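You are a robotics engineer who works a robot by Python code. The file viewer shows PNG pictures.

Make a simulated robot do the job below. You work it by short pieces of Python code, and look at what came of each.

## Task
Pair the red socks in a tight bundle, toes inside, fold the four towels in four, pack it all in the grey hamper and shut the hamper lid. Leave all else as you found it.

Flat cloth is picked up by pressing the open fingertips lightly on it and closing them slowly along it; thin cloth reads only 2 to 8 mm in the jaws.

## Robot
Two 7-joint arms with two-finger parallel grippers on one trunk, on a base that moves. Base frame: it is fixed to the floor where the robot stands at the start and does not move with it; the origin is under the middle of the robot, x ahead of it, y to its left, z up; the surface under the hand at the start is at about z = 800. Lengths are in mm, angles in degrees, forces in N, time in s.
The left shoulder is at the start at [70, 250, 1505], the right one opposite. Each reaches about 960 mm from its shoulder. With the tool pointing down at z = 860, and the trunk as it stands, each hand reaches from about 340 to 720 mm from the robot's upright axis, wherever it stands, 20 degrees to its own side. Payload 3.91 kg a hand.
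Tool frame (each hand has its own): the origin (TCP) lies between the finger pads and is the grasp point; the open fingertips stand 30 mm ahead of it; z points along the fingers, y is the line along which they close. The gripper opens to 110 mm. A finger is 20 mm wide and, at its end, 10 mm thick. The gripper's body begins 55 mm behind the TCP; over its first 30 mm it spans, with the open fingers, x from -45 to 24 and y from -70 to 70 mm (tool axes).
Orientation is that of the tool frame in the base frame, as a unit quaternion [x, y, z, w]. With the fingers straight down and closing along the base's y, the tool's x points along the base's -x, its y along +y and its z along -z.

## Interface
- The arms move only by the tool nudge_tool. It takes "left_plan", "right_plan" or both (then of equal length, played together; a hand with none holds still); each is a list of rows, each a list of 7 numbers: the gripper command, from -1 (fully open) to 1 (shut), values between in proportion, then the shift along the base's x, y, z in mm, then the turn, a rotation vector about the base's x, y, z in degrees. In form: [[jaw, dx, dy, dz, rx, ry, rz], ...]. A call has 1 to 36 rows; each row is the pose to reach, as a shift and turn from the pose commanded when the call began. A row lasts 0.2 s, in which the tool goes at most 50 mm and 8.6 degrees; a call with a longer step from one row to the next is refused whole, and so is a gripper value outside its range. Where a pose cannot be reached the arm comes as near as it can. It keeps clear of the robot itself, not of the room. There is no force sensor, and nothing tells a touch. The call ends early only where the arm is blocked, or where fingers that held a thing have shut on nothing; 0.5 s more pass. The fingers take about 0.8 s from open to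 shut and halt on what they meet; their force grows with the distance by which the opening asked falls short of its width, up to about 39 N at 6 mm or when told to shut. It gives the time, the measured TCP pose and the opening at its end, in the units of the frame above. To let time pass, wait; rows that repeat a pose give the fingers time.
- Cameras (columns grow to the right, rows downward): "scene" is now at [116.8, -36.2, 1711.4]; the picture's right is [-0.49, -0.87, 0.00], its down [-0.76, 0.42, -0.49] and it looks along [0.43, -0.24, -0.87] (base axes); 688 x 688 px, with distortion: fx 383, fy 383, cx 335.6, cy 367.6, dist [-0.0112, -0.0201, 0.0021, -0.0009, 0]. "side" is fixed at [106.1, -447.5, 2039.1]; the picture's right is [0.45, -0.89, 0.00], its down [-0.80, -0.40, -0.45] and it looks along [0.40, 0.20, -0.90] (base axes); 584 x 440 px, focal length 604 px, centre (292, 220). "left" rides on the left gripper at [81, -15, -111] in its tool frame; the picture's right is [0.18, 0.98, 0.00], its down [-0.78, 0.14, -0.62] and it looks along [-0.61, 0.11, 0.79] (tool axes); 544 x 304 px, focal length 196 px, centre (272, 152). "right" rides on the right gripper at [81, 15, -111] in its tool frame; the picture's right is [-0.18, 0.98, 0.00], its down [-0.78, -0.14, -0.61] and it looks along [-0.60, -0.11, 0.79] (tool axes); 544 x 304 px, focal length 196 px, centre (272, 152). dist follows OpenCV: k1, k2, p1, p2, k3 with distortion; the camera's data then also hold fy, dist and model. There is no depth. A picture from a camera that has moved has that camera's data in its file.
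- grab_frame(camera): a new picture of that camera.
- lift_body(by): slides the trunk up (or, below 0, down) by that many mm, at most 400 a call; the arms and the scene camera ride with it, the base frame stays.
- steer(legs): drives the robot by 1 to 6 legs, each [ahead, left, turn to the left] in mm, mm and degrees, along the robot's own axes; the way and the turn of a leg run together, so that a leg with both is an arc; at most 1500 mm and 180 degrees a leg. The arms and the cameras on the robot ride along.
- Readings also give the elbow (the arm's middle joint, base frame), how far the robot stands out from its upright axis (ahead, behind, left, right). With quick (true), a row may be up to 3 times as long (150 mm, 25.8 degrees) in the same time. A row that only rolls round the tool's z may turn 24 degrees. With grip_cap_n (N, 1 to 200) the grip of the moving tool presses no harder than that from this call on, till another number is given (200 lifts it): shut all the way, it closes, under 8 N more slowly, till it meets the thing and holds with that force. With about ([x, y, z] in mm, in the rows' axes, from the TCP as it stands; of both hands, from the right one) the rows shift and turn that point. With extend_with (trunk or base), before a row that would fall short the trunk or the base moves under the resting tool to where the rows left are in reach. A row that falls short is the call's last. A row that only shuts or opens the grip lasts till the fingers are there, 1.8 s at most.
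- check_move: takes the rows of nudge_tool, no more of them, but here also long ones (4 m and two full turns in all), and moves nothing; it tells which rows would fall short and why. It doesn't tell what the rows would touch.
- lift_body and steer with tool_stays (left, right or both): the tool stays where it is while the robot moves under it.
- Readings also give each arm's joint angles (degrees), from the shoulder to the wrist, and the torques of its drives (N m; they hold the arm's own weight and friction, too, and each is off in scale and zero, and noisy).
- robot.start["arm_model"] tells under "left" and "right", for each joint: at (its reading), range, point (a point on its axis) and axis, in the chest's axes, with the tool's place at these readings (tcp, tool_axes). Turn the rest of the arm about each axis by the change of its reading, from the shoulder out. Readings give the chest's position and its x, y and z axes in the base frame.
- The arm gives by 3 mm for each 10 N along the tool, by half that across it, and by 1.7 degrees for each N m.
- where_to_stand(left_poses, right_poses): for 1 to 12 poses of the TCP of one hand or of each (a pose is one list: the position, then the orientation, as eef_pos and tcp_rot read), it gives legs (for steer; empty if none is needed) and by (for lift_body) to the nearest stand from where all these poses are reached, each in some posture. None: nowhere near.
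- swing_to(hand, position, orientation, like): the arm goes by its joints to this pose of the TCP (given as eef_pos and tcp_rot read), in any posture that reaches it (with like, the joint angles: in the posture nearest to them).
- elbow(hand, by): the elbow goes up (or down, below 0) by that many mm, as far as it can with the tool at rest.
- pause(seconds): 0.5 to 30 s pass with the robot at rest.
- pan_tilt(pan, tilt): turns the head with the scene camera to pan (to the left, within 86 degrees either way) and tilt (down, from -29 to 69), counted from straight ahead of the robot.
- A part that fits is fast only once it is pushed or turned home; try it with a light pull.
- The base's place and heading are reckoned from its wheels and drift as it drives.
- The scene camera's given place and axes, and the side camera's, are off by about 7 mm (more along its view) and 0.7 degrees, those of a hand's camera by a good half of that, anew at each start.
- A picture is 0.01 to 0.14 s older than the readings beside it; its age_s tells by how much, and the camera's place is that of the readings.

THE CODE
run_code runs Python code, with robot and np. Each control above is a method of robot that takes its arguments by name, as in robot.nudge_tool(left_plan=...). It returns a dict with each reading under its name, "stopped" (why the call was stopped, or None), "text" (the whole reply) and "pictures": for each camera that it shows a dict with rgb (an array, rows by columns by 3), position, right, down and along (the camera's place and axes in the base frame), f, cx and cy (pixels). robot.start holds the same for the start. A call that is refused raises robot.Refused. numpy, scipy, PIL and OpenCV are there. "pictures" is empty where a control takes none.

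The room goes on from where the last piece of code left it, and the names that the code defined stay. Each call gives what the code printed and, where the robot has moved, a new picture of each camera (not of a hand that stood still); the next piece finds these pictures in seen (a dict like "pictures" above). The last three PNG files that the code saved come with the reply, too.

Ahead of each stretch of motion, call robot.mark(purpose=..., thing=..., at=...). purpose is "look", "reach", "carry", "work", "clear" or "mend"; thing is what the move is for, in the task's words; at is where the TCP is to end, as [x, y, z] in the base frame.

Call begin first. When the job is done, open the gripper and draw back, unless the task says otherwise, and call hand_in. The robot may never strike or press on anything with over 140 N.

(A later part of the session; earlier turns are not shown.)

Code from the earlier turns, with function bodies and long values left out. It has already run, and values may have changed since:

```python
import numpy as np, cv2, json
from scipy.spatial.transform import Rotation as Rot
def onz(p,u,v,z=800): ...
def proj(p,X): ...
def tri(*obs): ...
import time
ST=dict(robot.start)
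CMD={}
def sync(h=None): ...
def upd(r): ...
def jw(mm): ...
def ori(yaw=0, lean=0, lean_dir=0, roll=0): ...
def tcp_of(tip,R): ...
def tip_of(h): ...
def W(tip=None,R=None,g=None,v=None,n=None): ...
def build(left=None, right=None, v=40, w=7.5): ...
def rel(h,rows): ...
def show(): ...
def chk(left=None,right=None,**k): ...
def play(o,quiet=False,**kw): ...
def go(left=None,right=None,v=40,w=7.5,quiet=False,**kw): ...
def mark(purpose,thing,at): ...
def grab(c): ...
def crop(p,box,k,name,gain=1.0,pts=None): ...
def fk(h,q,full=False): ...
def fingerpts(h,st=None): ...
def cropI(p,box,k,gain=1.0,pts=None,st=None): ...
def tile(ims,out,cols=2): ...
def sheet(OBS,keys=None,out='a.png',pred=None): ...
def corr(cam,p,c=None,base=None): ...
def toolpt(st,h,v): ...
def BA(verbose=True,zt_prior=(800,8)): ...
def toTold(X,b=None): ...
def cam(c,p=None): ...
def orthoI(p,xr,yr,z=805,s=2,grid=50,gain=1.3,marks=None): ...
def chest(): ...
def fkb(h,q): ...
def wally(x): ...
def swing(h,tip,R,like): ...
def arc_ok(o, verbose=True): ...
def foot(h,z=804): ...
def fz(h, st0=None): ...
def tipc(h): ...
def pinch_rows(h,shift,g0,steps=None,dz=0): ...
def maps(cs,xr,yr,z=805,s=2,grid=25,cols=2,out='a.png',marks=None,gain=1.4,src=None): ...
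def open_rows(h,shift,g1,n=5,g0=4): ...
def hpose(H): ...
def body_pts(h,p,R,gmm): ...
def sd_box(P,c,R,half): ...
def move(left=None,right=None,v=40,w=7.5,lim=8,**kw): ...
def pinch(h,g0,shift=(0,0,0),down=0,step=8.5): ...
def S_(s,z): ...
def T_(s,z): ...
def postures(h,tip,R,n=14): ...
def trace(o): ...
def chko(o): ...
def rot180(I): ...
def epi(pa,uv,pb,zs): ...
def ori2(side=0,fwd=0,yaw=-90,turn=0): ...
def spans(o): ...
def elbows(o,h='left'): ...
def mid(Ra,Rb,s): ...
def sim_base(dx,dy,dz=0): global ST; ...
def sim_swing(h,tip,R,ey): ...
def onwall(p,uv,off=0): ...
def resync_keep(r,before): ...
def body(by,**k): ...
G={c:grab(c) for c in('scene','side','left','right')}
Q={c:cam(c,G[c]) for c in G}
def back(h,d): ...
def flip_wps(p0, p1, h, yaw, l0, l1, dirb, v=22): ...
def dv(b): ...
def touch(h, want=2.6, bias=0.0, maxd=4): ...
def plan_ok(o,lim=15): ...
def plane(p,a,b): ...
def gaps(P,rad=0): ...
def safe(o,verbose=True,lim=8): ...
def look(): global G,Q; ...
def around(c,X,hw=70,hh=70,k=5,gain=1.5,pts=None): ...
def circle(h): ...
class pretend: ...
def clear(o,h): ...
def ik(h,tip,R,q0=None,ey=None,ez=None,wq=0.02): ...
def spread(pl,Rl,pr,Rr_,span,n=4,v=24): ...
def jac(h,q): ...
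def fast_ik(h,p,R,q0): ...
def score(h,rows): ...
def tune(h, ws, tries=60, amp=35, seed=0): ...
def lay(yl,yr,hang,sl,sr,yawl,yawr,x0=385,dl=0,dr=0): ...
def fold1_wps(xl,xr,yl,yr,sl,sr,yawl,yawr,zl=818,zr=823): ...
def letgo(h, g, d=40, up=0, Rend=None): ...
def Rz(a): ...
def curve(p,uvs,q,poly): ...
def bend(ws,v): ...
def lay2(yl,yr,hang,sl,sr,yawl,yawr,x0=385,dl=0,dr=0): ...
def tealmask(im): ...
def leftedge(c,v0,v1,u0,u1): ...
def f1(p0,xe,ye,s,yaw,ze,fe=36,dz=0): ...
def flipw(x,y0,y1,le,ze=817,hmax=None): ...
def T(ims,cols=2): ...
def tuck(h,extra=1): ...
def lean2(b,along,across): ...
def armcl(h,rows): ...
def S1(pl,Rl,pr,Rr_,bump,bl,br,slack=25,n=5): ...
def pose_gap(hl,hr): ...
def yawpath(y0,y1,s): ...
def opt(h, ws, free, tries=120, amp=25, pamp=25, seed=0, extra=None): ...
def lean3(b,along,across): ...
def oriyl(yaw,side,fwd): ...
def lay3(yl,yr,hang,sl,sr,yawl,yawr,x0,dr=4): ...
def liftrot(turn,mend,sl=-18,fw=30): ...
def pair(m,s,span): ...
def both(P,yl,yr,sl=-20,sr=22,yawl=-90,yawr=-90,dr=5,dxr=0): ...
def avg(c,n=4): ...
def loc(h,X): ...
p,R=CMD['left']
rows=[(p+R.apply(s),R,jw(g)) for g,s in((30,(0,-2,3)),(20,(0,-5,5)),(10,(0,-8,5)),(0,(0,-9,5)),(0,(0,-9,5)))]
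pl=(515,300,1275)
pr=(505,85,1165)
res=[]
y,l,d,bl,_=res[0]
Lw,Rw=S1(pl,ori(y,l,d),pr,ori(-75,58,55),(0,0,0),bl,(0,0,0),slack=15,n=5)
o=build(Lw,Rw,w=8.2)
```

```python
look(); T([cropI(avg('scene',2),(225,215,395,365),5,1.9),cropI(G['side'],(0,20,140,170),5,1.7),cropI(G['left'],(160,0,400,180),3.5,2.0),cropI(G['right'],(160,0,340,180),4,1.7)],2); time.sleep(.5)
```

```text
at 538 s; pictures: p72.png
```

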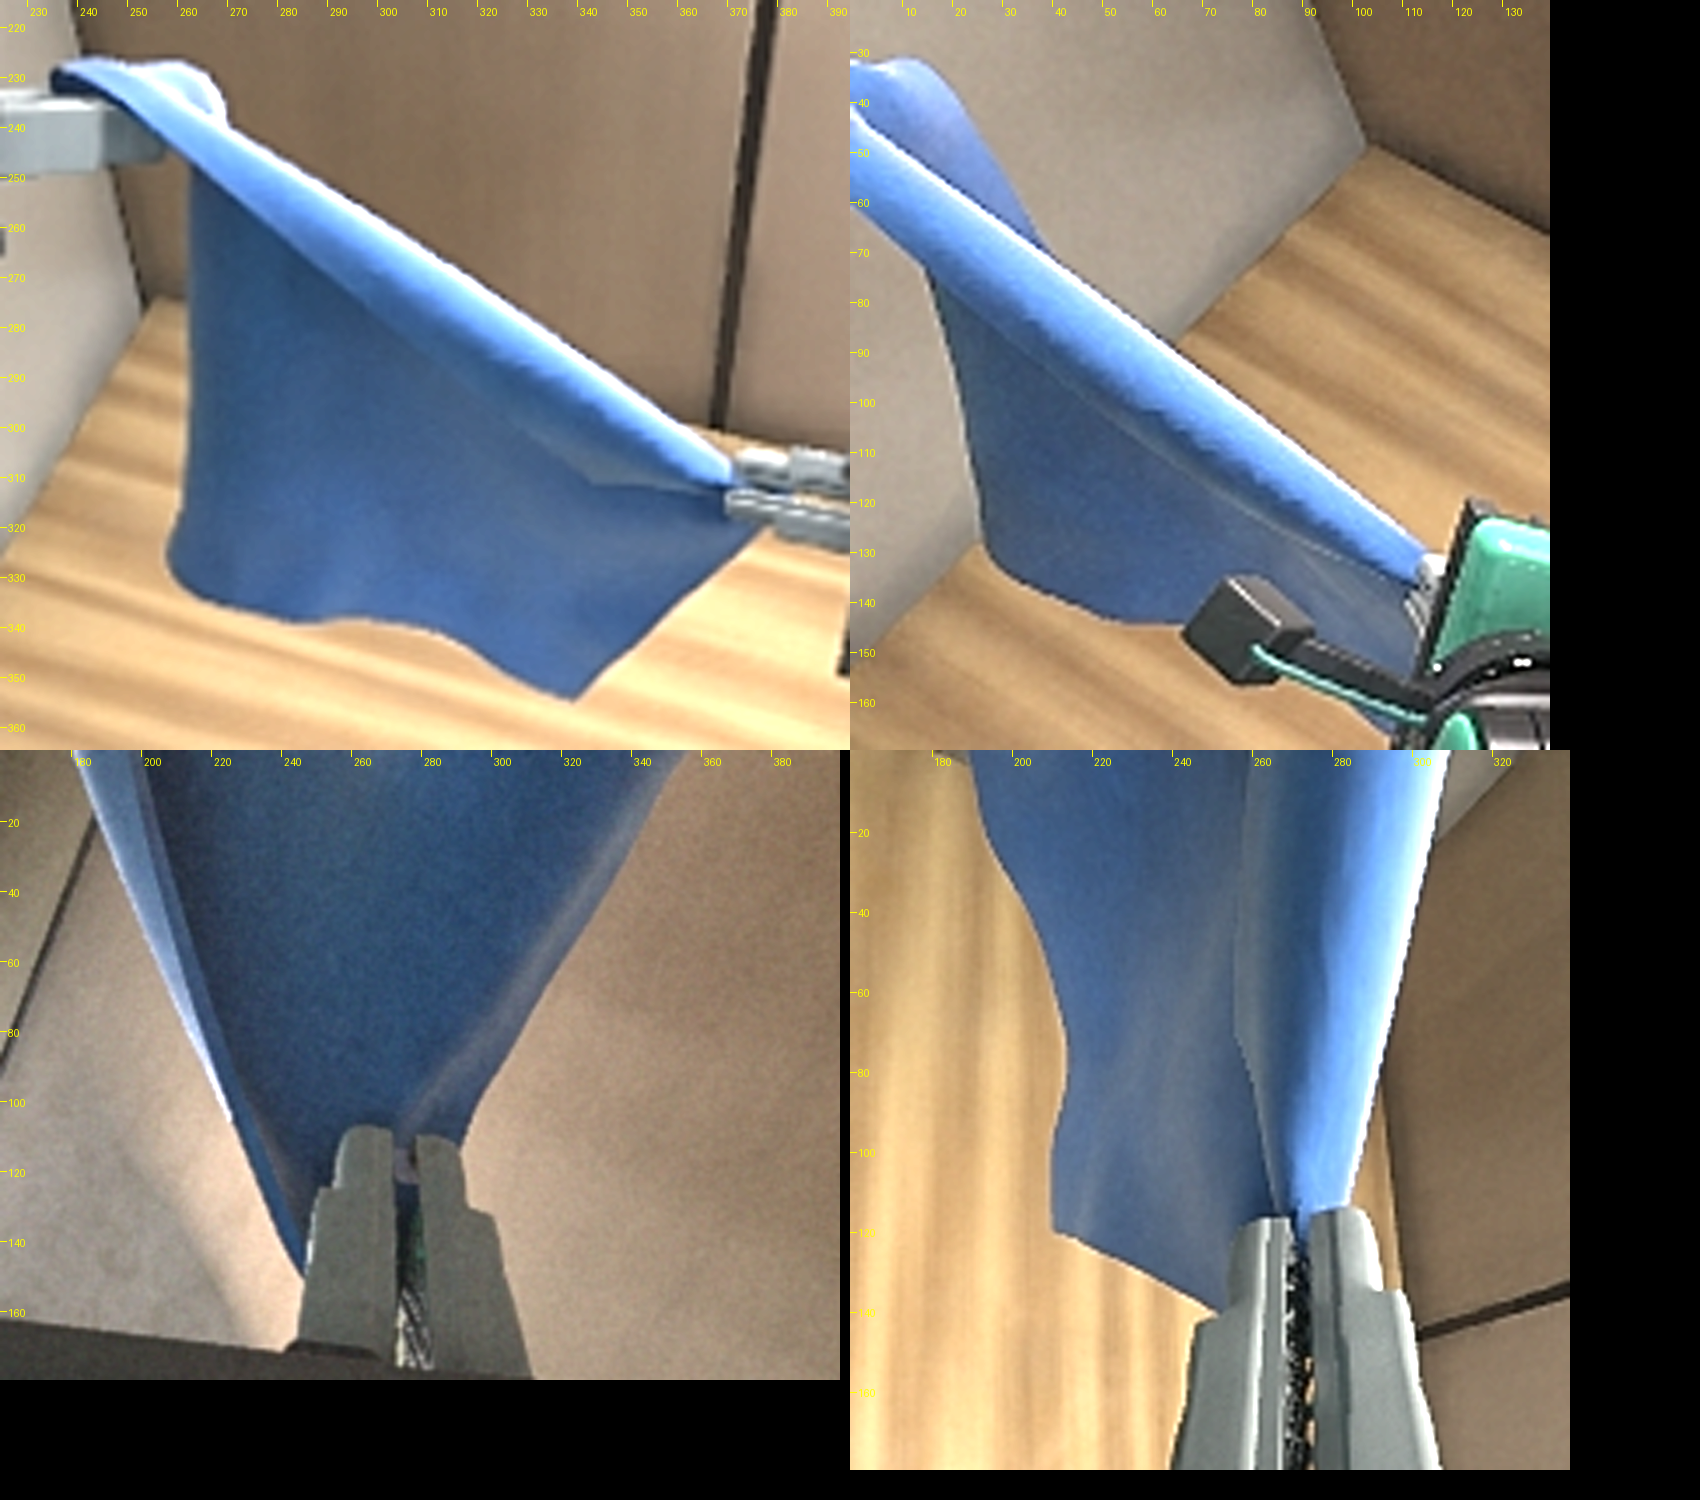

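```python
pl=(532,212,1305); pr=(505,135,1090); res=[]
for yaw,l,ld in((-85,66,2),(-75,66,0),(-65,66,0)):
    for bl in ((0,0,0),(0,20,0),(0,-20,0),(0,0,20),(0,0,-20),(0,20,20),(0,20,-20),(0,-20,20),(20,0,0),(-20,0,0)):
        Lw,Rw=S1(pl,ori(yaw,l,ld),pr,ori(-70,58,45),(0,0,0),bl,(0,0,0),slack=6,n=4)
        s=armcl('left',build(left=Lw,w=8.2)['left']); res.append((yaw,l,ld,bl,s))
res.sort(key=lambda r:-min(r[4]['cl'],50)-min(r[4]['ce'],70)+r[4]['sw']*.3+r[4]['err']*5+max(0,r[4]['jm']-14)*2+r[4]['tot']*.02+(r[0]+85)*.6)
for r in res[:6]: print(r)
y,l,d,bl,_=res[0]
Lw,Rw=S1(pl,ori(y,l,d),pr,ori(-70,58,45),(0,0,0),bl,(0,0,0),slack=6,n=4); o=build(Lw,Rw,w=8.2); print(spans(o).round(),elbows(o)[:,1].round()); print(plan_ok(o,15))
```

```text
(-85, 66, 2, (0, -20, 20), {'cl': 101, 'ce': 86, 'err': np.float64(1.1), 'jm': np.float64(10.0), 'q6': 62, 'tot': 260, 'sw': 25, 'el': array([ 143.,  405., 1145.]), 'q': array([ 28.,  11., -37., 123., -10., -83., -53.])})
(-85, 66, 2, (0, -20, 0), {'cl': 91, 'ce': 77, 'err': np.float64(1.4), 'jm': np.float64(7.1), 'q6': 58, 'tot': 229, 'sw': 24, 'el': array([ 141.,  397., 1141.]), 'q': array([ 27.,  10., -36., 123., -10., -83., -54.])})
(-65, 66, 0, (0, -20, 0), {'cl': 93, 'ce': 83, 'err': np.float64(0.0), 'jm': np.float64(8.8), 'q6': 56, 'tot': 214, 'sw': 14, 'el': array([ 120.,  350., 1123.]), 'q': array([ 22.,   4., -29., 124., -10., -80., -43.])})
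(-75, 66, 0, (0, -20, 0), {'cl': 92, 'ce': 80, 'err': np.float64(1.1), 'jm': np.float64(7.8), 'q6': 57, 'tot': 218, 'sw': 19, 'el': array([ 129.,  375., 1130.]), 'q': array([ 25.,   7., -32., 124.,  -9., -81., -49.])})
(-75, 66, 0, (0, -20, 20), {'cl': 101, 'ce': 87, 'err': np.float64(1.2), 'jm': np.float64(10.6), 'q6': 59, 'tot': 257, 'sw': 20, 'el': array([ 130.,  380., 1132.]), 'q': array([ 25.,   8., -32., 124.,  -9., -81., -48.])})
(-65, 66, 0, (0, -20, 20), {'cl': 102, 'ce': 88, 'err': np.float64(1.4), 'jm': np.float64(11.3), 'q6': 58, 'tot': 250, 'sw': 14, 'el': array([ 121.,  352., 1123.]), 'q': array([ 23.,   4., -29., 124., -10., -80., -43.])})
[240. 238. 237. 235. 233. 232. 230. 229. 229. 229. 229. 229. 230. 230.] [406. 398. 387. 374. 363. 352. 340. 341. 347. 353. 365. 380. 393. 404.]
left 14 rows; elbow end [ 143.4  404.1 1144.7] y range 340.0 406.0 ik err 0.0 q4 120.0 127.0 q6 -83.0 q7 -53.0 -11.0 {}
right 14 rows; elbow end [  63.3 -162.7 1088.7] y range -188.0 -163.0 ik err 0.0 q4 108.0 116.0 q6 -71.0 q7 96.0 101.0 {}
hands gap 42
check: every row is in reach
True
at 538 s; pictures: scene, side
```

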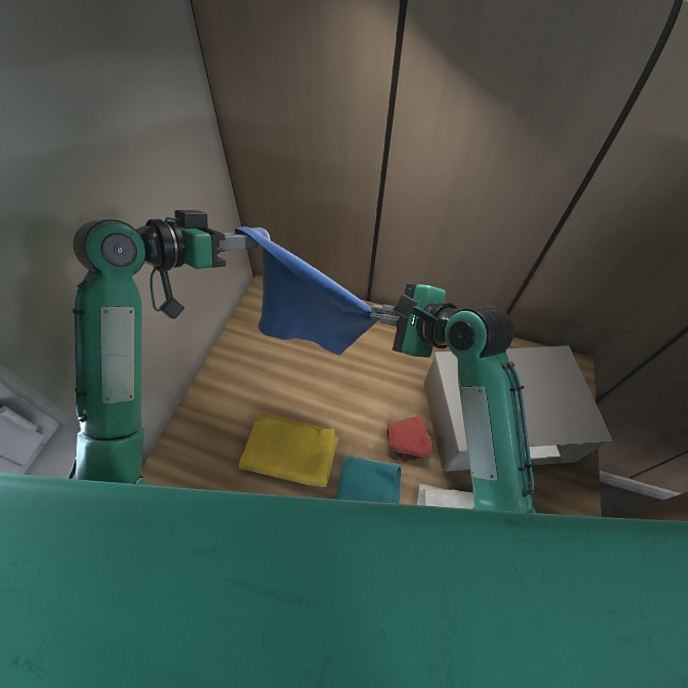

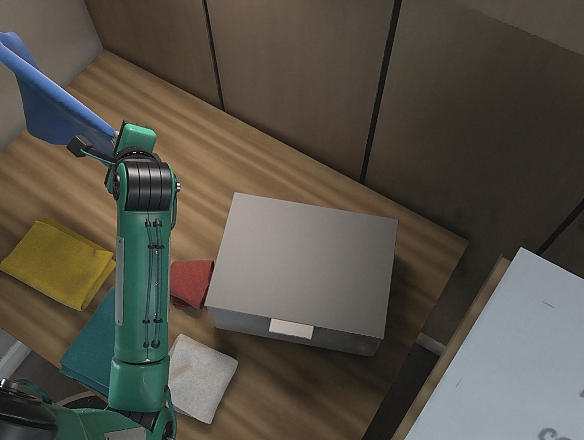

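```python
mark('carry','blue towel',o['left'][-1][0])
if play(o,quiet=True):
    t0=tipc('right'); R0=CMD['right'][1]; RW=ori(12,74,12)
    ws=[W(t0,g=24,n=2),W(t0-45*R0.apply([0,0,1])+[0,-5,-5],mid(R0,RW,.15),g=40,v=24),W([440,95,1075],mid(R0,RW,.6),g=50),W([415,105,1045],RW,g=54)]
    ws=opt('right',ws,[1,2],tries=40,amp=10,pamp=0)
    o=build(right=ws,w=8.2)
    if plan_ok(o,15):
        mark('clear','blue towel',o['right'][-1][0]); play(o); time.sleep(3); look()
        T([around('scene',[530,200,1100],70,90,5,1.9),around('side',[530,200,1100],80,90,5,1.7),cropI(G['left'],(60,0,420,240),2.4,1.8),cropI(G['right'],(160,0,520,240),2.4,2.0)],2); time.sleep(.5)
```

```text
[[ 8. -2. -2.  0.  0.  0.]
 [ 2. -2. -7.  0.  0.  0.]] ({'cl': 169, 'ce': 171, 'err': np.float64(1.0), 'jm': np.float64(6.9), 'q6': 46, 'tot': 189, 'sw': 0, 'el': array([ -12., -237., 1091.]), 'q': array([ -8.,   9., -45., 107., -62., -46.,  66.])}, 16)
right 16 rows; elbow end [ -11.7 -236.8 1090.8] y range -237.0 -162.0 ik err 0.0 q4 107.0 118.0 q6 -56.0 q7 66.0 96.0 {}
hands gap 47
check: every row is in reach
rows 16 t 547.2 wall 4
left tip [ 532.8  211.9 1305.2] err [ 0.8 -0.   0.3] w 3.4 elb [143.9, 408.2, 1147.2] q [28.3, 12.1, -37.0, 124.0, -9.1, -83.5, -52.3]
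right tip [ 415.   104.9 1045.8] err [ 0.  -0.1  0.7] w 52.4 elb [-11.8, -239.0, 1091.0] q [-8.4, 8.7, -45.4, 107.7, -61.8, -46.9, 65.9]
at 551 s; pictures: scene, right, left, side, p73.png
```

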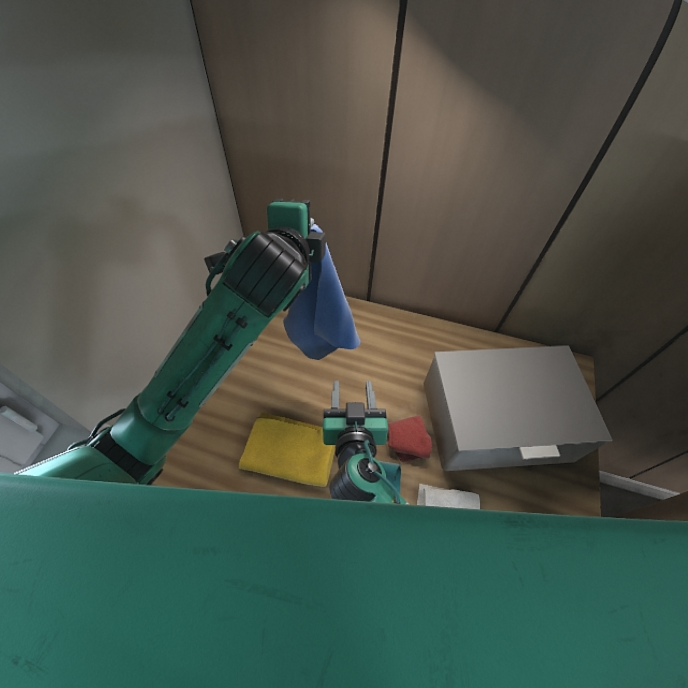

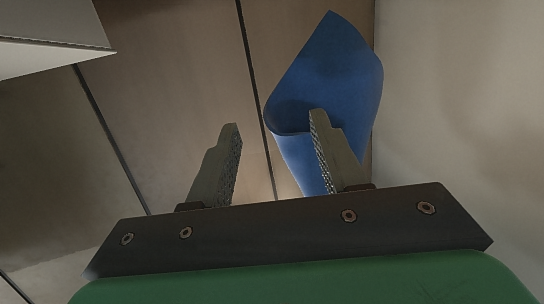

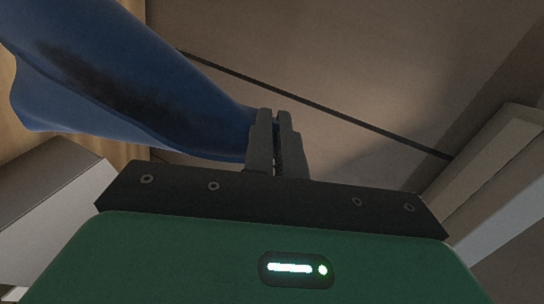

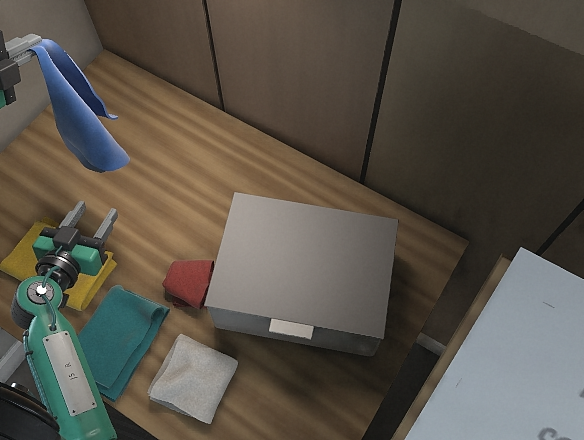

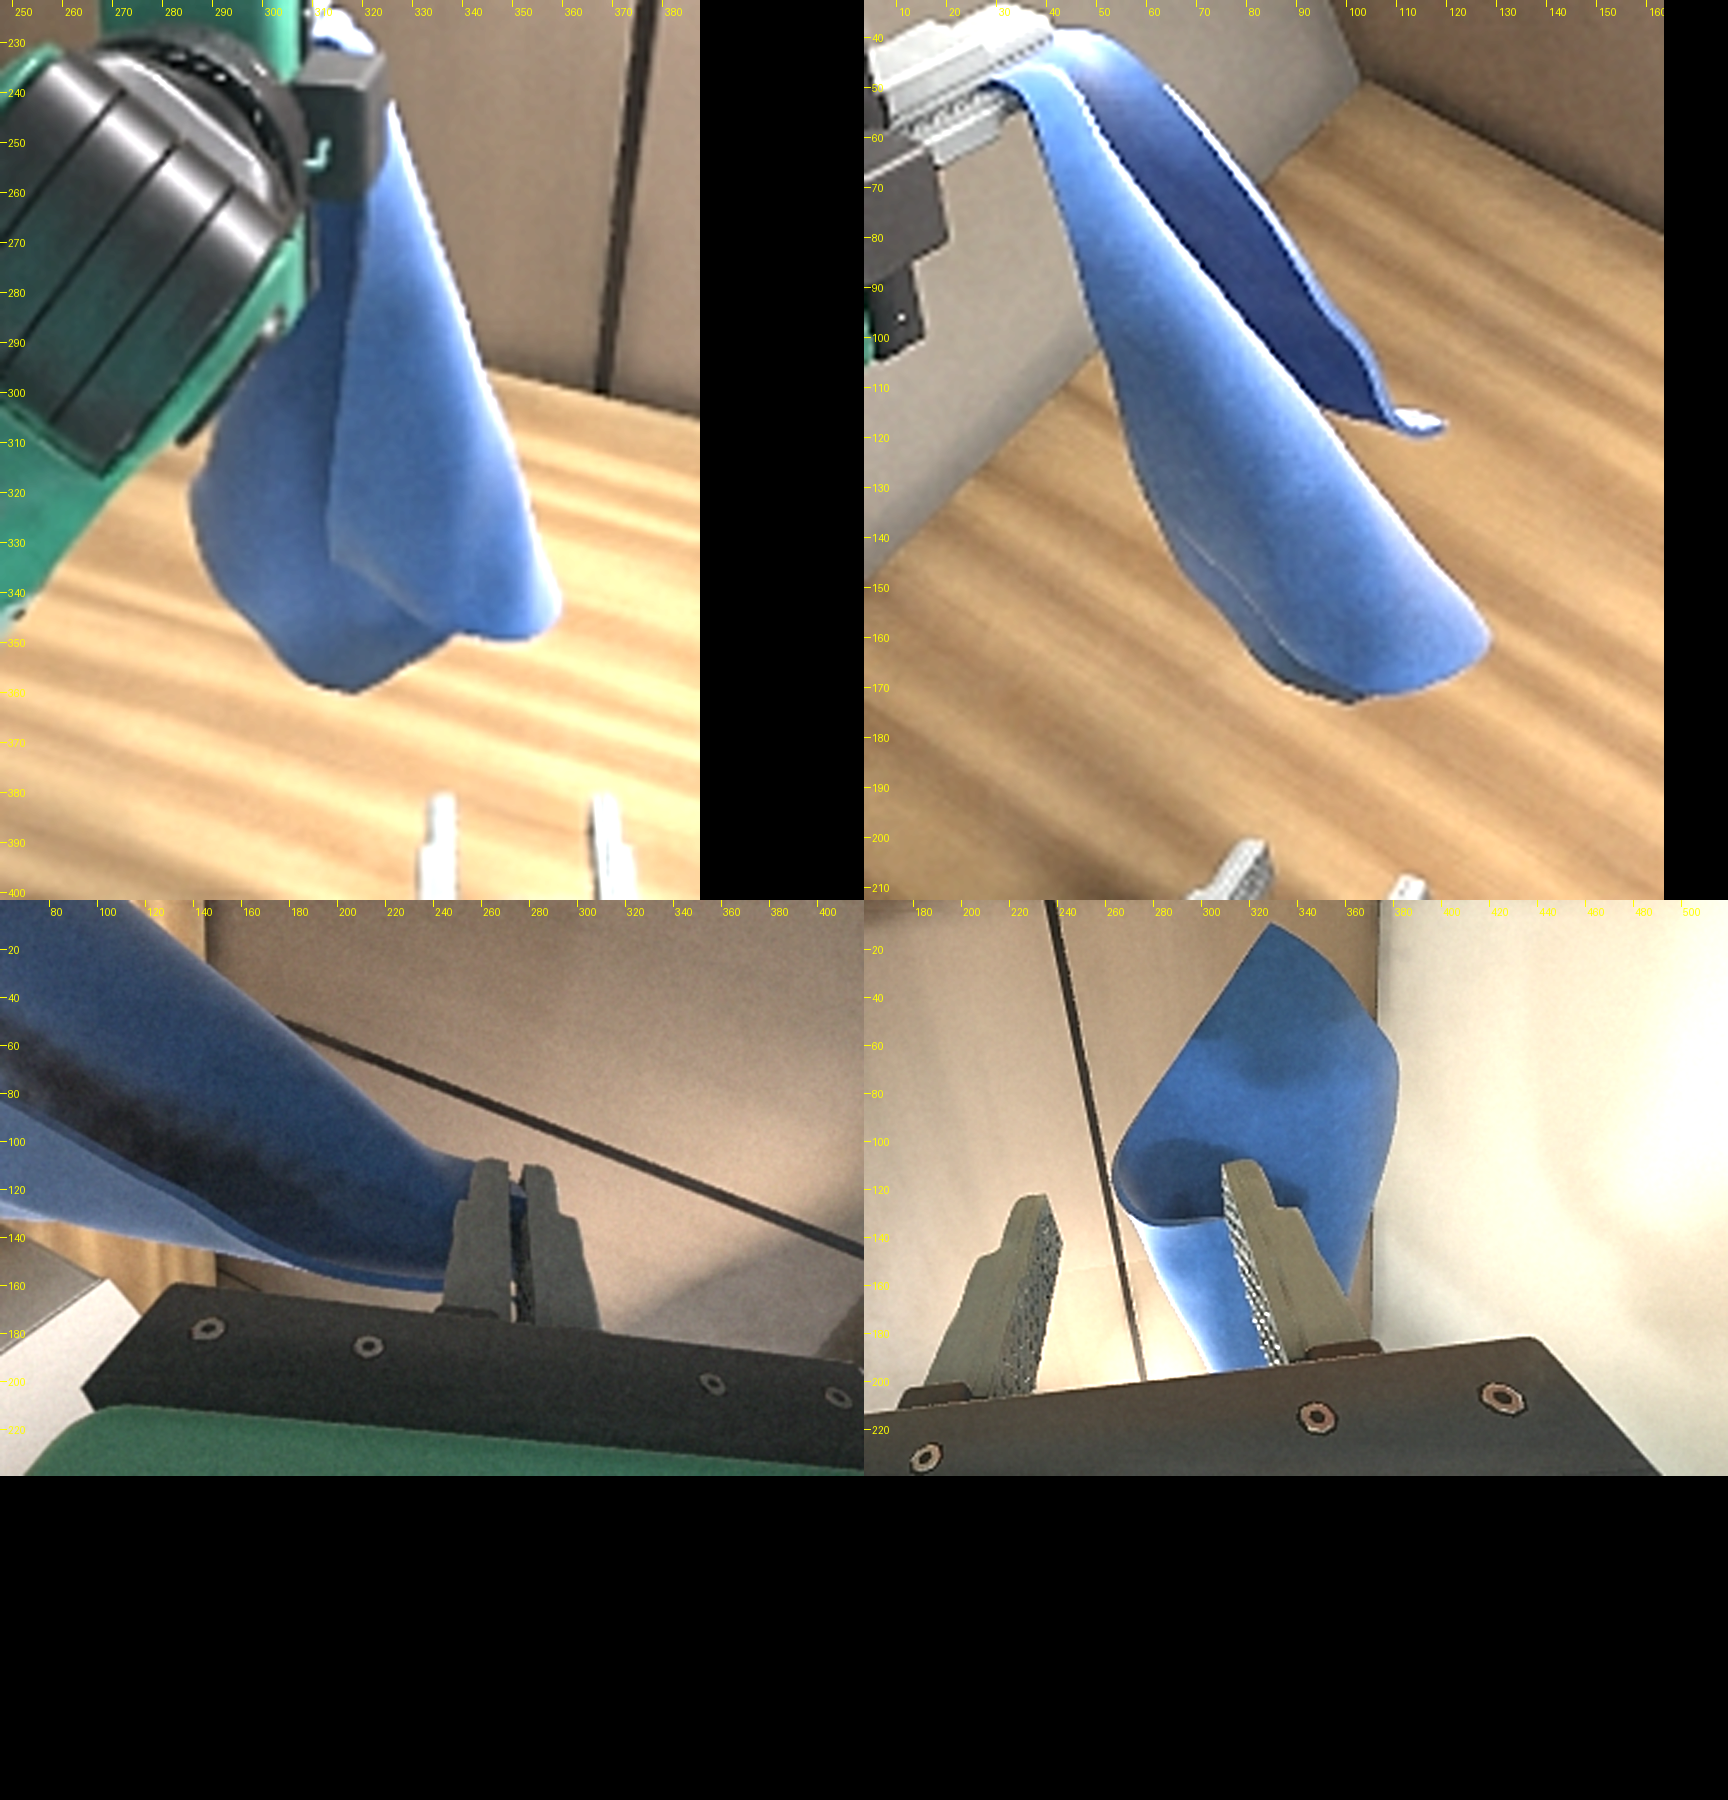

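```python
print('P1',tri((Q['scene'],313.5,331),(Q['side'],66,138)),'edge',tri((Q['scene'],335,347.5),(Q['side'],97,170)),'right fold',tri((Q['scene'],359,344),(Q['side'],128.5,161),(Q['right'],263,115)))
print('P3',tri((Q['scene'],318,359.5),(Q['right'],329,10)))
g=tip_of('left')
for z in(1020,1040,1060,1080): X=onz(Q['side'],119,118,z); Y=onz(Q['side'],108,116,z+10); print(z,X.round(),np.linalg.norm(X-g).round(),proj(Q['scene'],X).round(),proj(Q['right'],X).round(),Y.round())
T([cropI(avg('side',3),(40,80,140,180),9,1.7),cropI(avg('scene',3),(275,290,370,370),9,1.9)],2); time.sleep(.5)
```

```text
P1 (array([ 479.8,  199. , 1111.7]), [4.9, 4.9]) edge (array([ 479.2,  152.8, 1053.6]), [4.9, 4.9]) right fold (array([ 512.4,  107. , 1052.2]), [6.5, 5.7, 2.0])
P3 (array([509.7, 198.6, 956.2]), [1.9, 1.9])
1020 [ 610.  201. 1020.] 296.0 [327. 309.] [309.  74.] [ 599.  217. 1030.]
1040 [ 600.  188. 1040.] 275.0 [331. 307.] [304.  88.] [ 589.  204. 1050.]
1060 [ 590.  175. 1060.] 255.0 [336. 306.] [300. 103.] [ 580.  190. 1070.]
1080 [ 580.  162. 1080.] 236.0 [341. 304.] [295. 117.] [ 570.  177. 1090.]
at 554 s; pictures: p74.png
```

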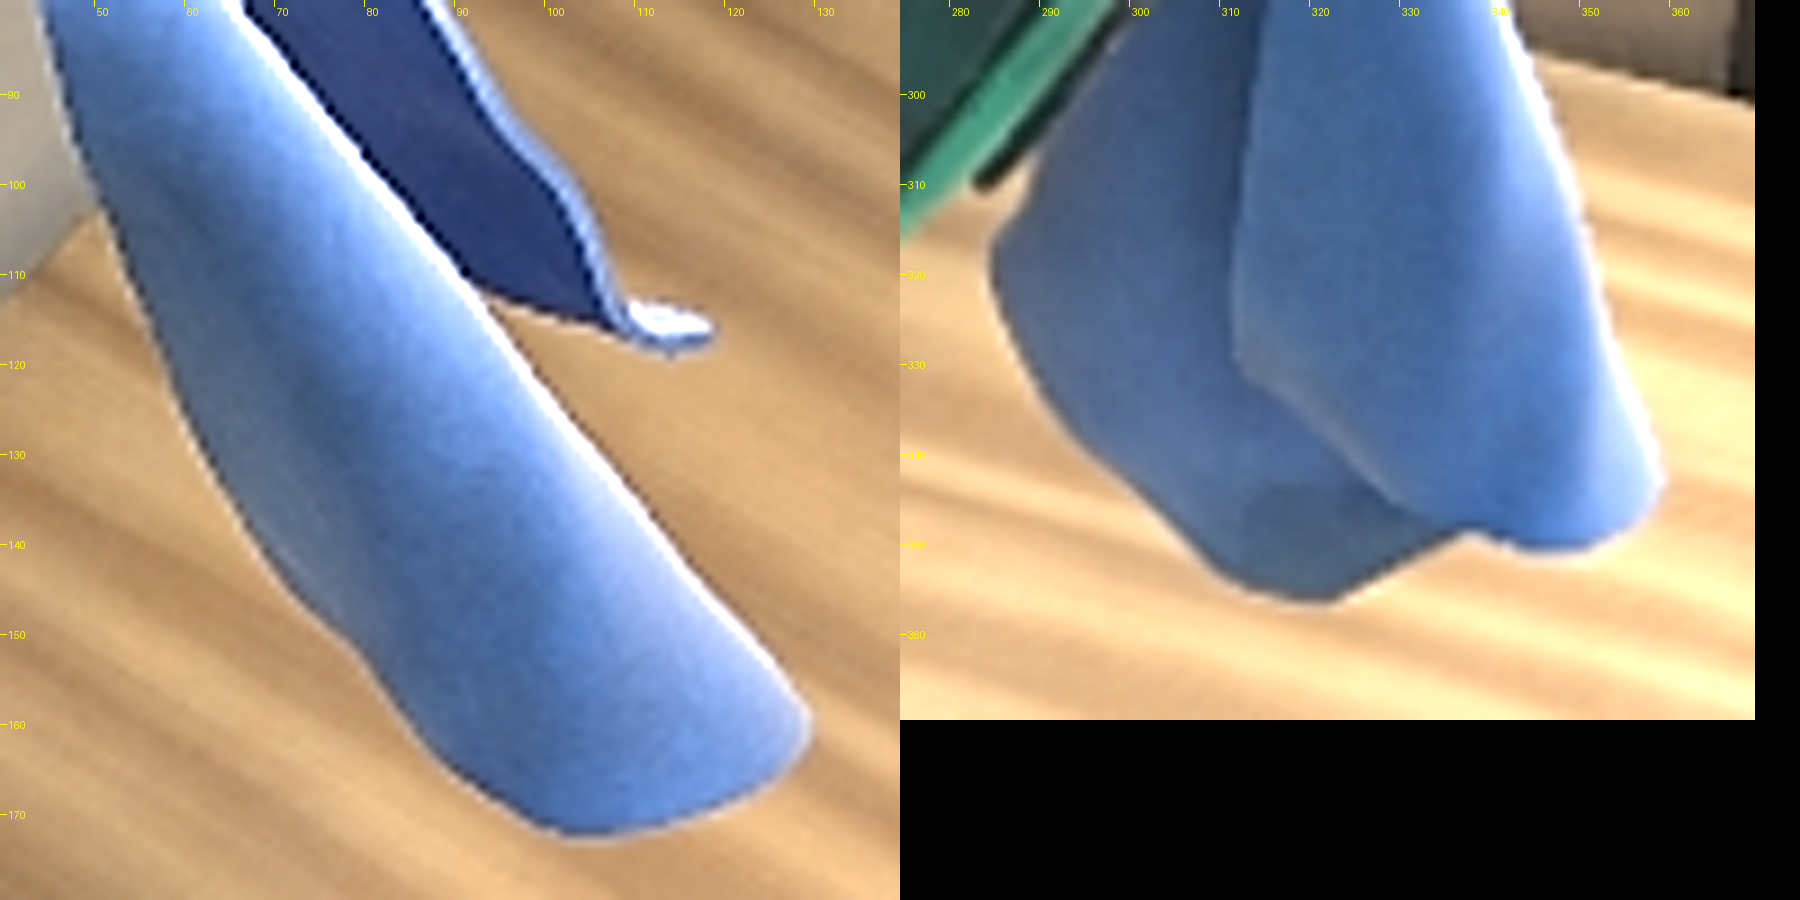

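```python
print(circle('left')); qL0=list(ST['left_joint angles']); e,lo=circle('left')
R0=CMD['left'][1]; t0=tipc('left')
qt,er,el=ik('left',t0,R0,None,ey=lo[1]+35,ez=lo[2],wq=0.001)
for nm,q in(('now',qL0),('tuck',list(qt))):
  ST['left_joint angles']=q
  for tip,yaw,l,ld in(((545,215,1300),-133,64,-48),((545,200,1300),-120,64,-48),((545,200,1300),-105,64,-50)):
    R1=ori(yaw,l,ld); ws=[W(t0+(np.array(tip)-t0)*s,mid(R0,R1,s)) for s in(.5,1)]
    print(nm,tip,yaw,armcl('left',build(left=ws,w=6)['left']))
ST['left_joint angles']=qL0
```

```text
left elbow [ 142.9  408.7 1146.8] lowest [  96.4  270.1 1113.5]
(array([ 142.9,  408.7, 1146.8]), array([  96.4,  270.1, 1113.5]))
left elbow [ 142.9  408.7 1146.8] lowest [  96.4  270.1 1113.5]
now (545, 215, 1300) -133 {'cl': -11, 'ce': -36, 'err': np.float64(0.0), 'jm': np.float64(8.9), 'q6': 58, 'tot': 190, 'sw': 43, 'el': array([ 142.,  540., 1217.]), 'q': array([ 36.,  32., -31., 111.,  64., -58., -97.])}
now (545, 200, 1300) -120 {'cl': 26, 'ce': 1, 'err': np.float64(0.0), 'jm': np.float64(9.0), 'q6': 63, 'tot': 164, 'sw': 35, 'el': array([ 146.,  502., 1192.]), 'q': array([ 34.,  26., -26., 111.,  60., -63., -86.])}
now (545, 200, 1300) -105 {'cl': 65, 'ce': 40, 'err': np.float64(0.0), 'jm': np.float64(8.8), 'q6': 70, 'tot': 146, 'sw': 27, 'el': array([ 147.,  463., 1170.]), 'q': array([ 31.,  19., -20., 110.,  59., -70., -75.])}
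tuck (545, 215, 1300) -133 {'cl': 89, 'ce': 64, 'err': np.float64(0.0), 'jm': np.float64(8.3), 'q6': 73, 'tot': 168, 'sw': 21, 'el': array([ 141.,  440., 1157.]), 'q': array([  29.,   16.,  -14.,  111.,   56.,  -74., -107.])}
tuck (545, 200, 1300) -120 {'cl': 133, 'ce': 108, 'err': np.float64(0.0), 'jm': np.float64(8.8), 'q6': 77, 'tot': 143, 'sw': 13, 'el': array([ 145.,  395., 1144.]), 'q': array([ 28.,   9., -11., 111.,  52., -79., -97.])}
tuck (545, 200, 1300) -105 {'cl': 150, 'ce': 138, 'err': np.float64(0.0), 'jm': np.float64(8.8), 'q6': 80, 'tot': 133, 'sw': 4, 'el': array([ 151.,  349., 1139.]), 'q': array([ 27.,   2.,  -5., 110.,  50., -86., -87.])}
at 554 s; pictures: none, as the robot has not moved
```

```python
mark('carry','blue towel',tcp_of(np.array([545,208,1300.]),ori(-132,64,-48)))
tuck('left',0)
R1=ori(-132,64,-48); tip=np.array([545,208,1300.]); RW=ori(52,76,52); Rr0=CMD['right'][1]
Lw=[W(t0+(tip-t0)*s,mid(R0,R1,s)) for s in(.3,.7,1)]
Rw=[W([415,60,1052],mid(Rr0,RW,.35)),W([445,30,1060],mid(Rr0,RW,.72)),W([482,40,1065],RW,g=56)]
o=build(Lw,Rw,w=5)
if plan_ok(o,15):
    play(o); time.sleep(3.5); look()
    T([around('scene',[540,170,1070],70,80,5,1.9),around('side',[540,170,1070],80,80,5,1.7),cropI(G['left'],(0,0,360,240),2.4,1.8),cropI(G['right'],(130,0,490,240),2.4,2.0)],2); time.sleep(.5)
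```

```text
left elbow [ 142.9  408.7 1146.8] lowest [  96.4  270.1 1113.5]
None [109.9, 309.9, 1117.0] [20.0, -1.5, -26.2, 124.0, -14.4, -80.1, -69.3]
left 10 rows; elbow end [ 142.5  440.3 1157.7] y range 327.0 440.0 ik err 0.0 q4 111.0 124.0 q6 -79.0 q7 -105.0 -72.0 {}
right 10 rows; elbow end [ 157.8 -433.4 1201.8] y range -433.0 -276.0 ik err 0.0 q4 106.0 115.0 q6 -43.0 q7 64.0 67.0 {'arm-easel': (33, 8), 'upper-easel': (23, 8), 'elbow-easel': (8, 8)}
NOT SAFE
at 555 s; pictures: scene, side
```

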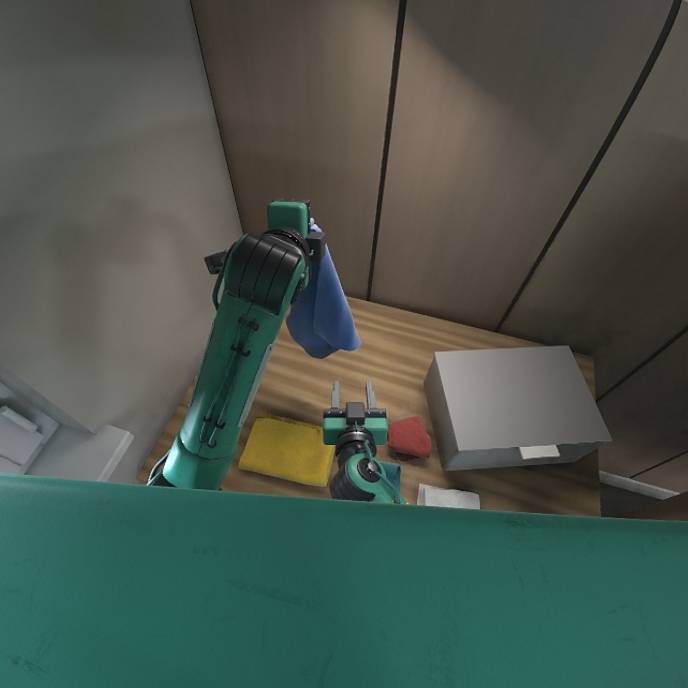

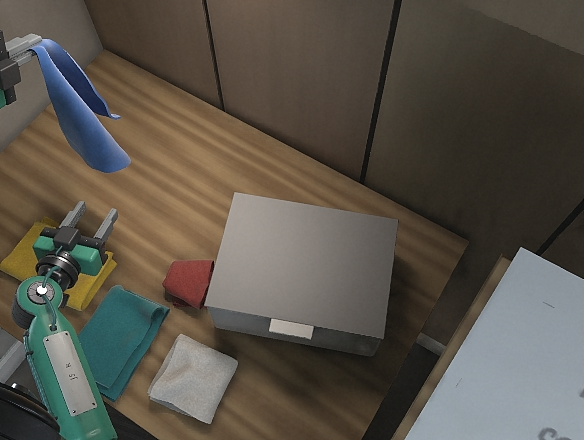

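```python
best=[]
for l,ld in((76,52),(68,52),(70,46)):
  RW=ori(ld,l,ld)
  Rw=[W([420,68,1052],mid(Rr0,RW,.33)),W([450,42,1060],mid(Rr0,RW,.68)),W([484,50,1068],RW,g=56)]
  for bv in((0,0,0),(0,20,0),(0,30,0),(-15,20,0),(15,20,0),(0,20,-15),(0,20,15),(-25,25,0),(-20,0,0),(20,0,0)):
    s=armcl('right',build(right=bend(Rw,bv),w=8)['right']); best.append((l,ld,bv,s))
best.sort(key=lambda r:-min(r[3]['ce'],110)-min(r[3]['cl'],40)+r[3]['tot']*.05)
for b in best[:6]: print(b)
```

```text
(70, 46, (-25, 25, 0), {'cl': 81, 'ce': 56, 'err': np.float64(0.1), 'jm': np.float64(14.6), 'q6': 23, 'tot': 288, 'sw': 44, 'el': array([ 101., -382., 1146.]), 'q': array([  6.,  33., -39., 110.,  16., -23.,  14.])})
(70, 46, (-15, 20, 0), {'cl': 67, 'ce': 42, 'err': np.float64(0.1), 'jm': np.float64(14.9), 'q6': 22, 'tot': 240, 'sw': 50, 'el': array([ 122., -398., 1161.]), 'q': array([  9.,  36., -45., 110.,   7., -22.,  26.])})
(70, 46, (0, 30, 0), {'cl': 65, 'ce': 40, 'err': np.float64(0.1), 'jm': np.float64(16.1), 'q6': 22, 'tot': 256, 'sw': 50, 'el': array([ 124., -399., 1162.]), 'q': array([ 10.,  36., -45., 110.,   7., -22.,  27.])})
(68, 52, (-25, 25, 0), {'cl': 63, 'ce': 38, 'err': np.float64(0.2), 'jm': np.float64(14.2), 'q6': 22, 'tot': 325, 'sw': 51, 'el': array([ 130., -402., 1166.]), 'q': array([ 11.,  37., -43., 109.,  30., -22.,   4.])})
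(70, 46, (0, 20, -15), {'cl': 58, 'ce': 33, 'err': np.float64(0.1), 'jm': np.float64(13.7), 'q6': 22, 'tot': 229, 'sw': 54, 'el': array([ 138., -408., 1174.]), 'q': array([ 12.,  38., -49., 110.,   0., -22.,  36.])})
(70, 46, (0, 20, 0), {'cl': 56, 'ce': 31, 'err': np.float64(0.2), 'jm': np.float64(16.7), 'q6': 22, 'tot': 214, 'sw': 55, 'el': array([ 142., -410., 1176.]), 'q': array([ 13.,  39., -50., 110.,  -1., -22.,  38.])})
at 555 s; pictures: none, as the robot has not moved
```

```python
RW=ori(48,72,48)
Rw=[W([420,80,1052],mid(Rr0,RW,.25)),W([440,60,1058],mid(Rr0,RW,.5)),W([462,50,1063],mid(Rr0,RW,.75)),W([486,55,1068],RW,g=56)]
def opt2(h,ws,free,tries=150,amp=30,seed=1,cemin=110,x0=None):
    rng=np.random.default_rng(seed); n=len(free); best=None; bx=np.zeros((2,3)) if x0 is None else np.array(x0,float)
    def mk(x):
        out=list(ws)
        for j,i in enumerate(free):
            s=(j+1)/(n+1); d=x[0]*np.sin(np.pi*s)+x[1]*np.sin(2*np.pi*s)*.5
            out[i]=dict(ws[i],R=Rot.from_rotvec(np.radians(d))*ws[i]['R'])
        return out
    for k in range(tries):
        x=bx if k==0 else (rng.normal(0,.6*amp,(2,3))*[[1],[0]] if k<tries/4 else bx+rng.normal(0,.2*amp,(2,3)))
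        rows=build(**{h:mk(x)},w=8.2)[h]; s=armcl(h,rows)
        c=-min(s['cl'],40)*1.5-min(s['ce'],cemin)+s['sw']*.3+s['err']*5+np.linalg.norm(x)*.3+max(0,s['jm']-16)*2+len(rows)*.6
        if best is None or c<best[0]: best=(c,s,len(rows)); bx=x
    print(bx.round().tolist(),best[1:]); return mk(bx)
Rw2=opt2('right',Rw,[0,1,2],x0=[[-25,25,0],[0,0,0]])
Lw=[W(t0+(tip-t0)*s,mid(R0,R1,s)) for s in(.25,.55,.82,1)]
o=build(Lw,Rw2,w=8.2); print(elbows(o,'right')[:,1].round()); print(plan_ok(o,15))
```

```text
[[-37.0, 34.0, -4.0], [-12.0, -9.0, -27.0]] ({'cl': 85, 'ce': 152, 'err': np.float64(0.1), 'jm': np.float64(11.9), 'q6': 35, 'tot': 422, 'sw': 14, 'el': array([  16., -263., 1094.]), 'q': array([ -6.,  12., -16., 108.,  47., -35., -39.])}, 16)
[-229. -215. -197. -178. -165. -170. -172. -171. -186. -202. -216. -227. -233. -240. -248. -263.]
left 16 rows; elbow end [ 142.4  441.9 1158.3] y range 320.0 442.0 ik err 0.0 q4 111.0 124.0 q6 -79.0 q7 -105.0 -71.0 {}
right 16 rows; elbow end [  15.7 -262.9 1093.5] y range -263.0 -165.0 ik err 0.0 q4 108.0 115.0 q6 -95.0 q7 -39.0 54.0 {}
check: every row is in reach
True
at 556 s; pictures: scene, side
```

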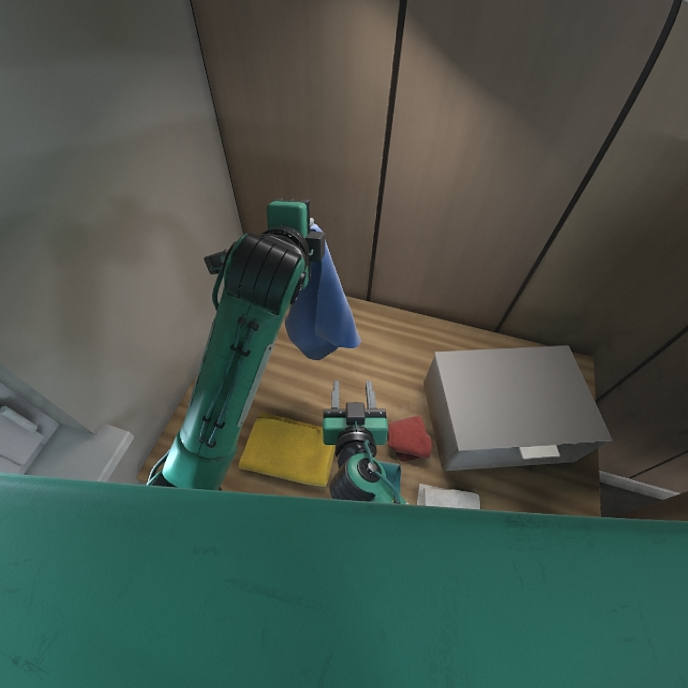

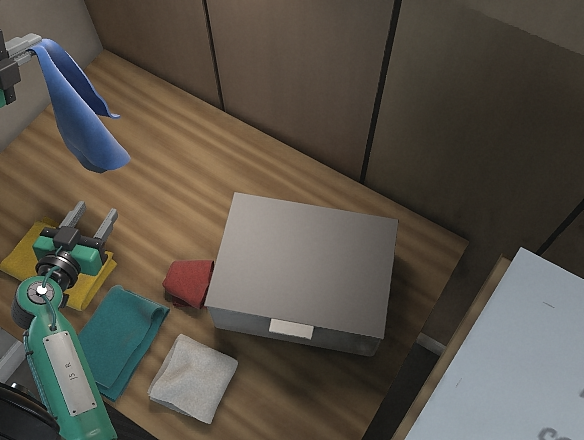

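```python
mark('reach','blue towel',o['right'][-1][0])
play(o); time.sleep(3.5); look()
T([around('scene',[540,170,1070],70,80,5,1.9),around('side',[540,170,1070],80,80,5,1.7),cropI(G['left'],(0,0,360,240),2.4,1.8),cropI(G['right'],(130,0,490,240),2.4,2.0)],2); time.sleep(.5)
```

```text
rows 16 t 560.2 wall 4
left tip [ 545.9  207.9 1300.9] err [ 0.9 -0.   0.8] w 3.4 elb [142.1, 445.0, 1159.9] q [29.1, 16.7, -16.0, 111.8, 56.4, -73.3, -104.6]
right tip [ 486.2   54.9 1068.9] err [ 0.3 -0.2  0.8] w 55.5 elb [12.0, -260.8, 1093.0] q [-6.2, 11.0, -15.1, 109.0, 47.5, -35.3, -40.2]
at 562 s; pictures: scene, right, left, side, p75.png
```

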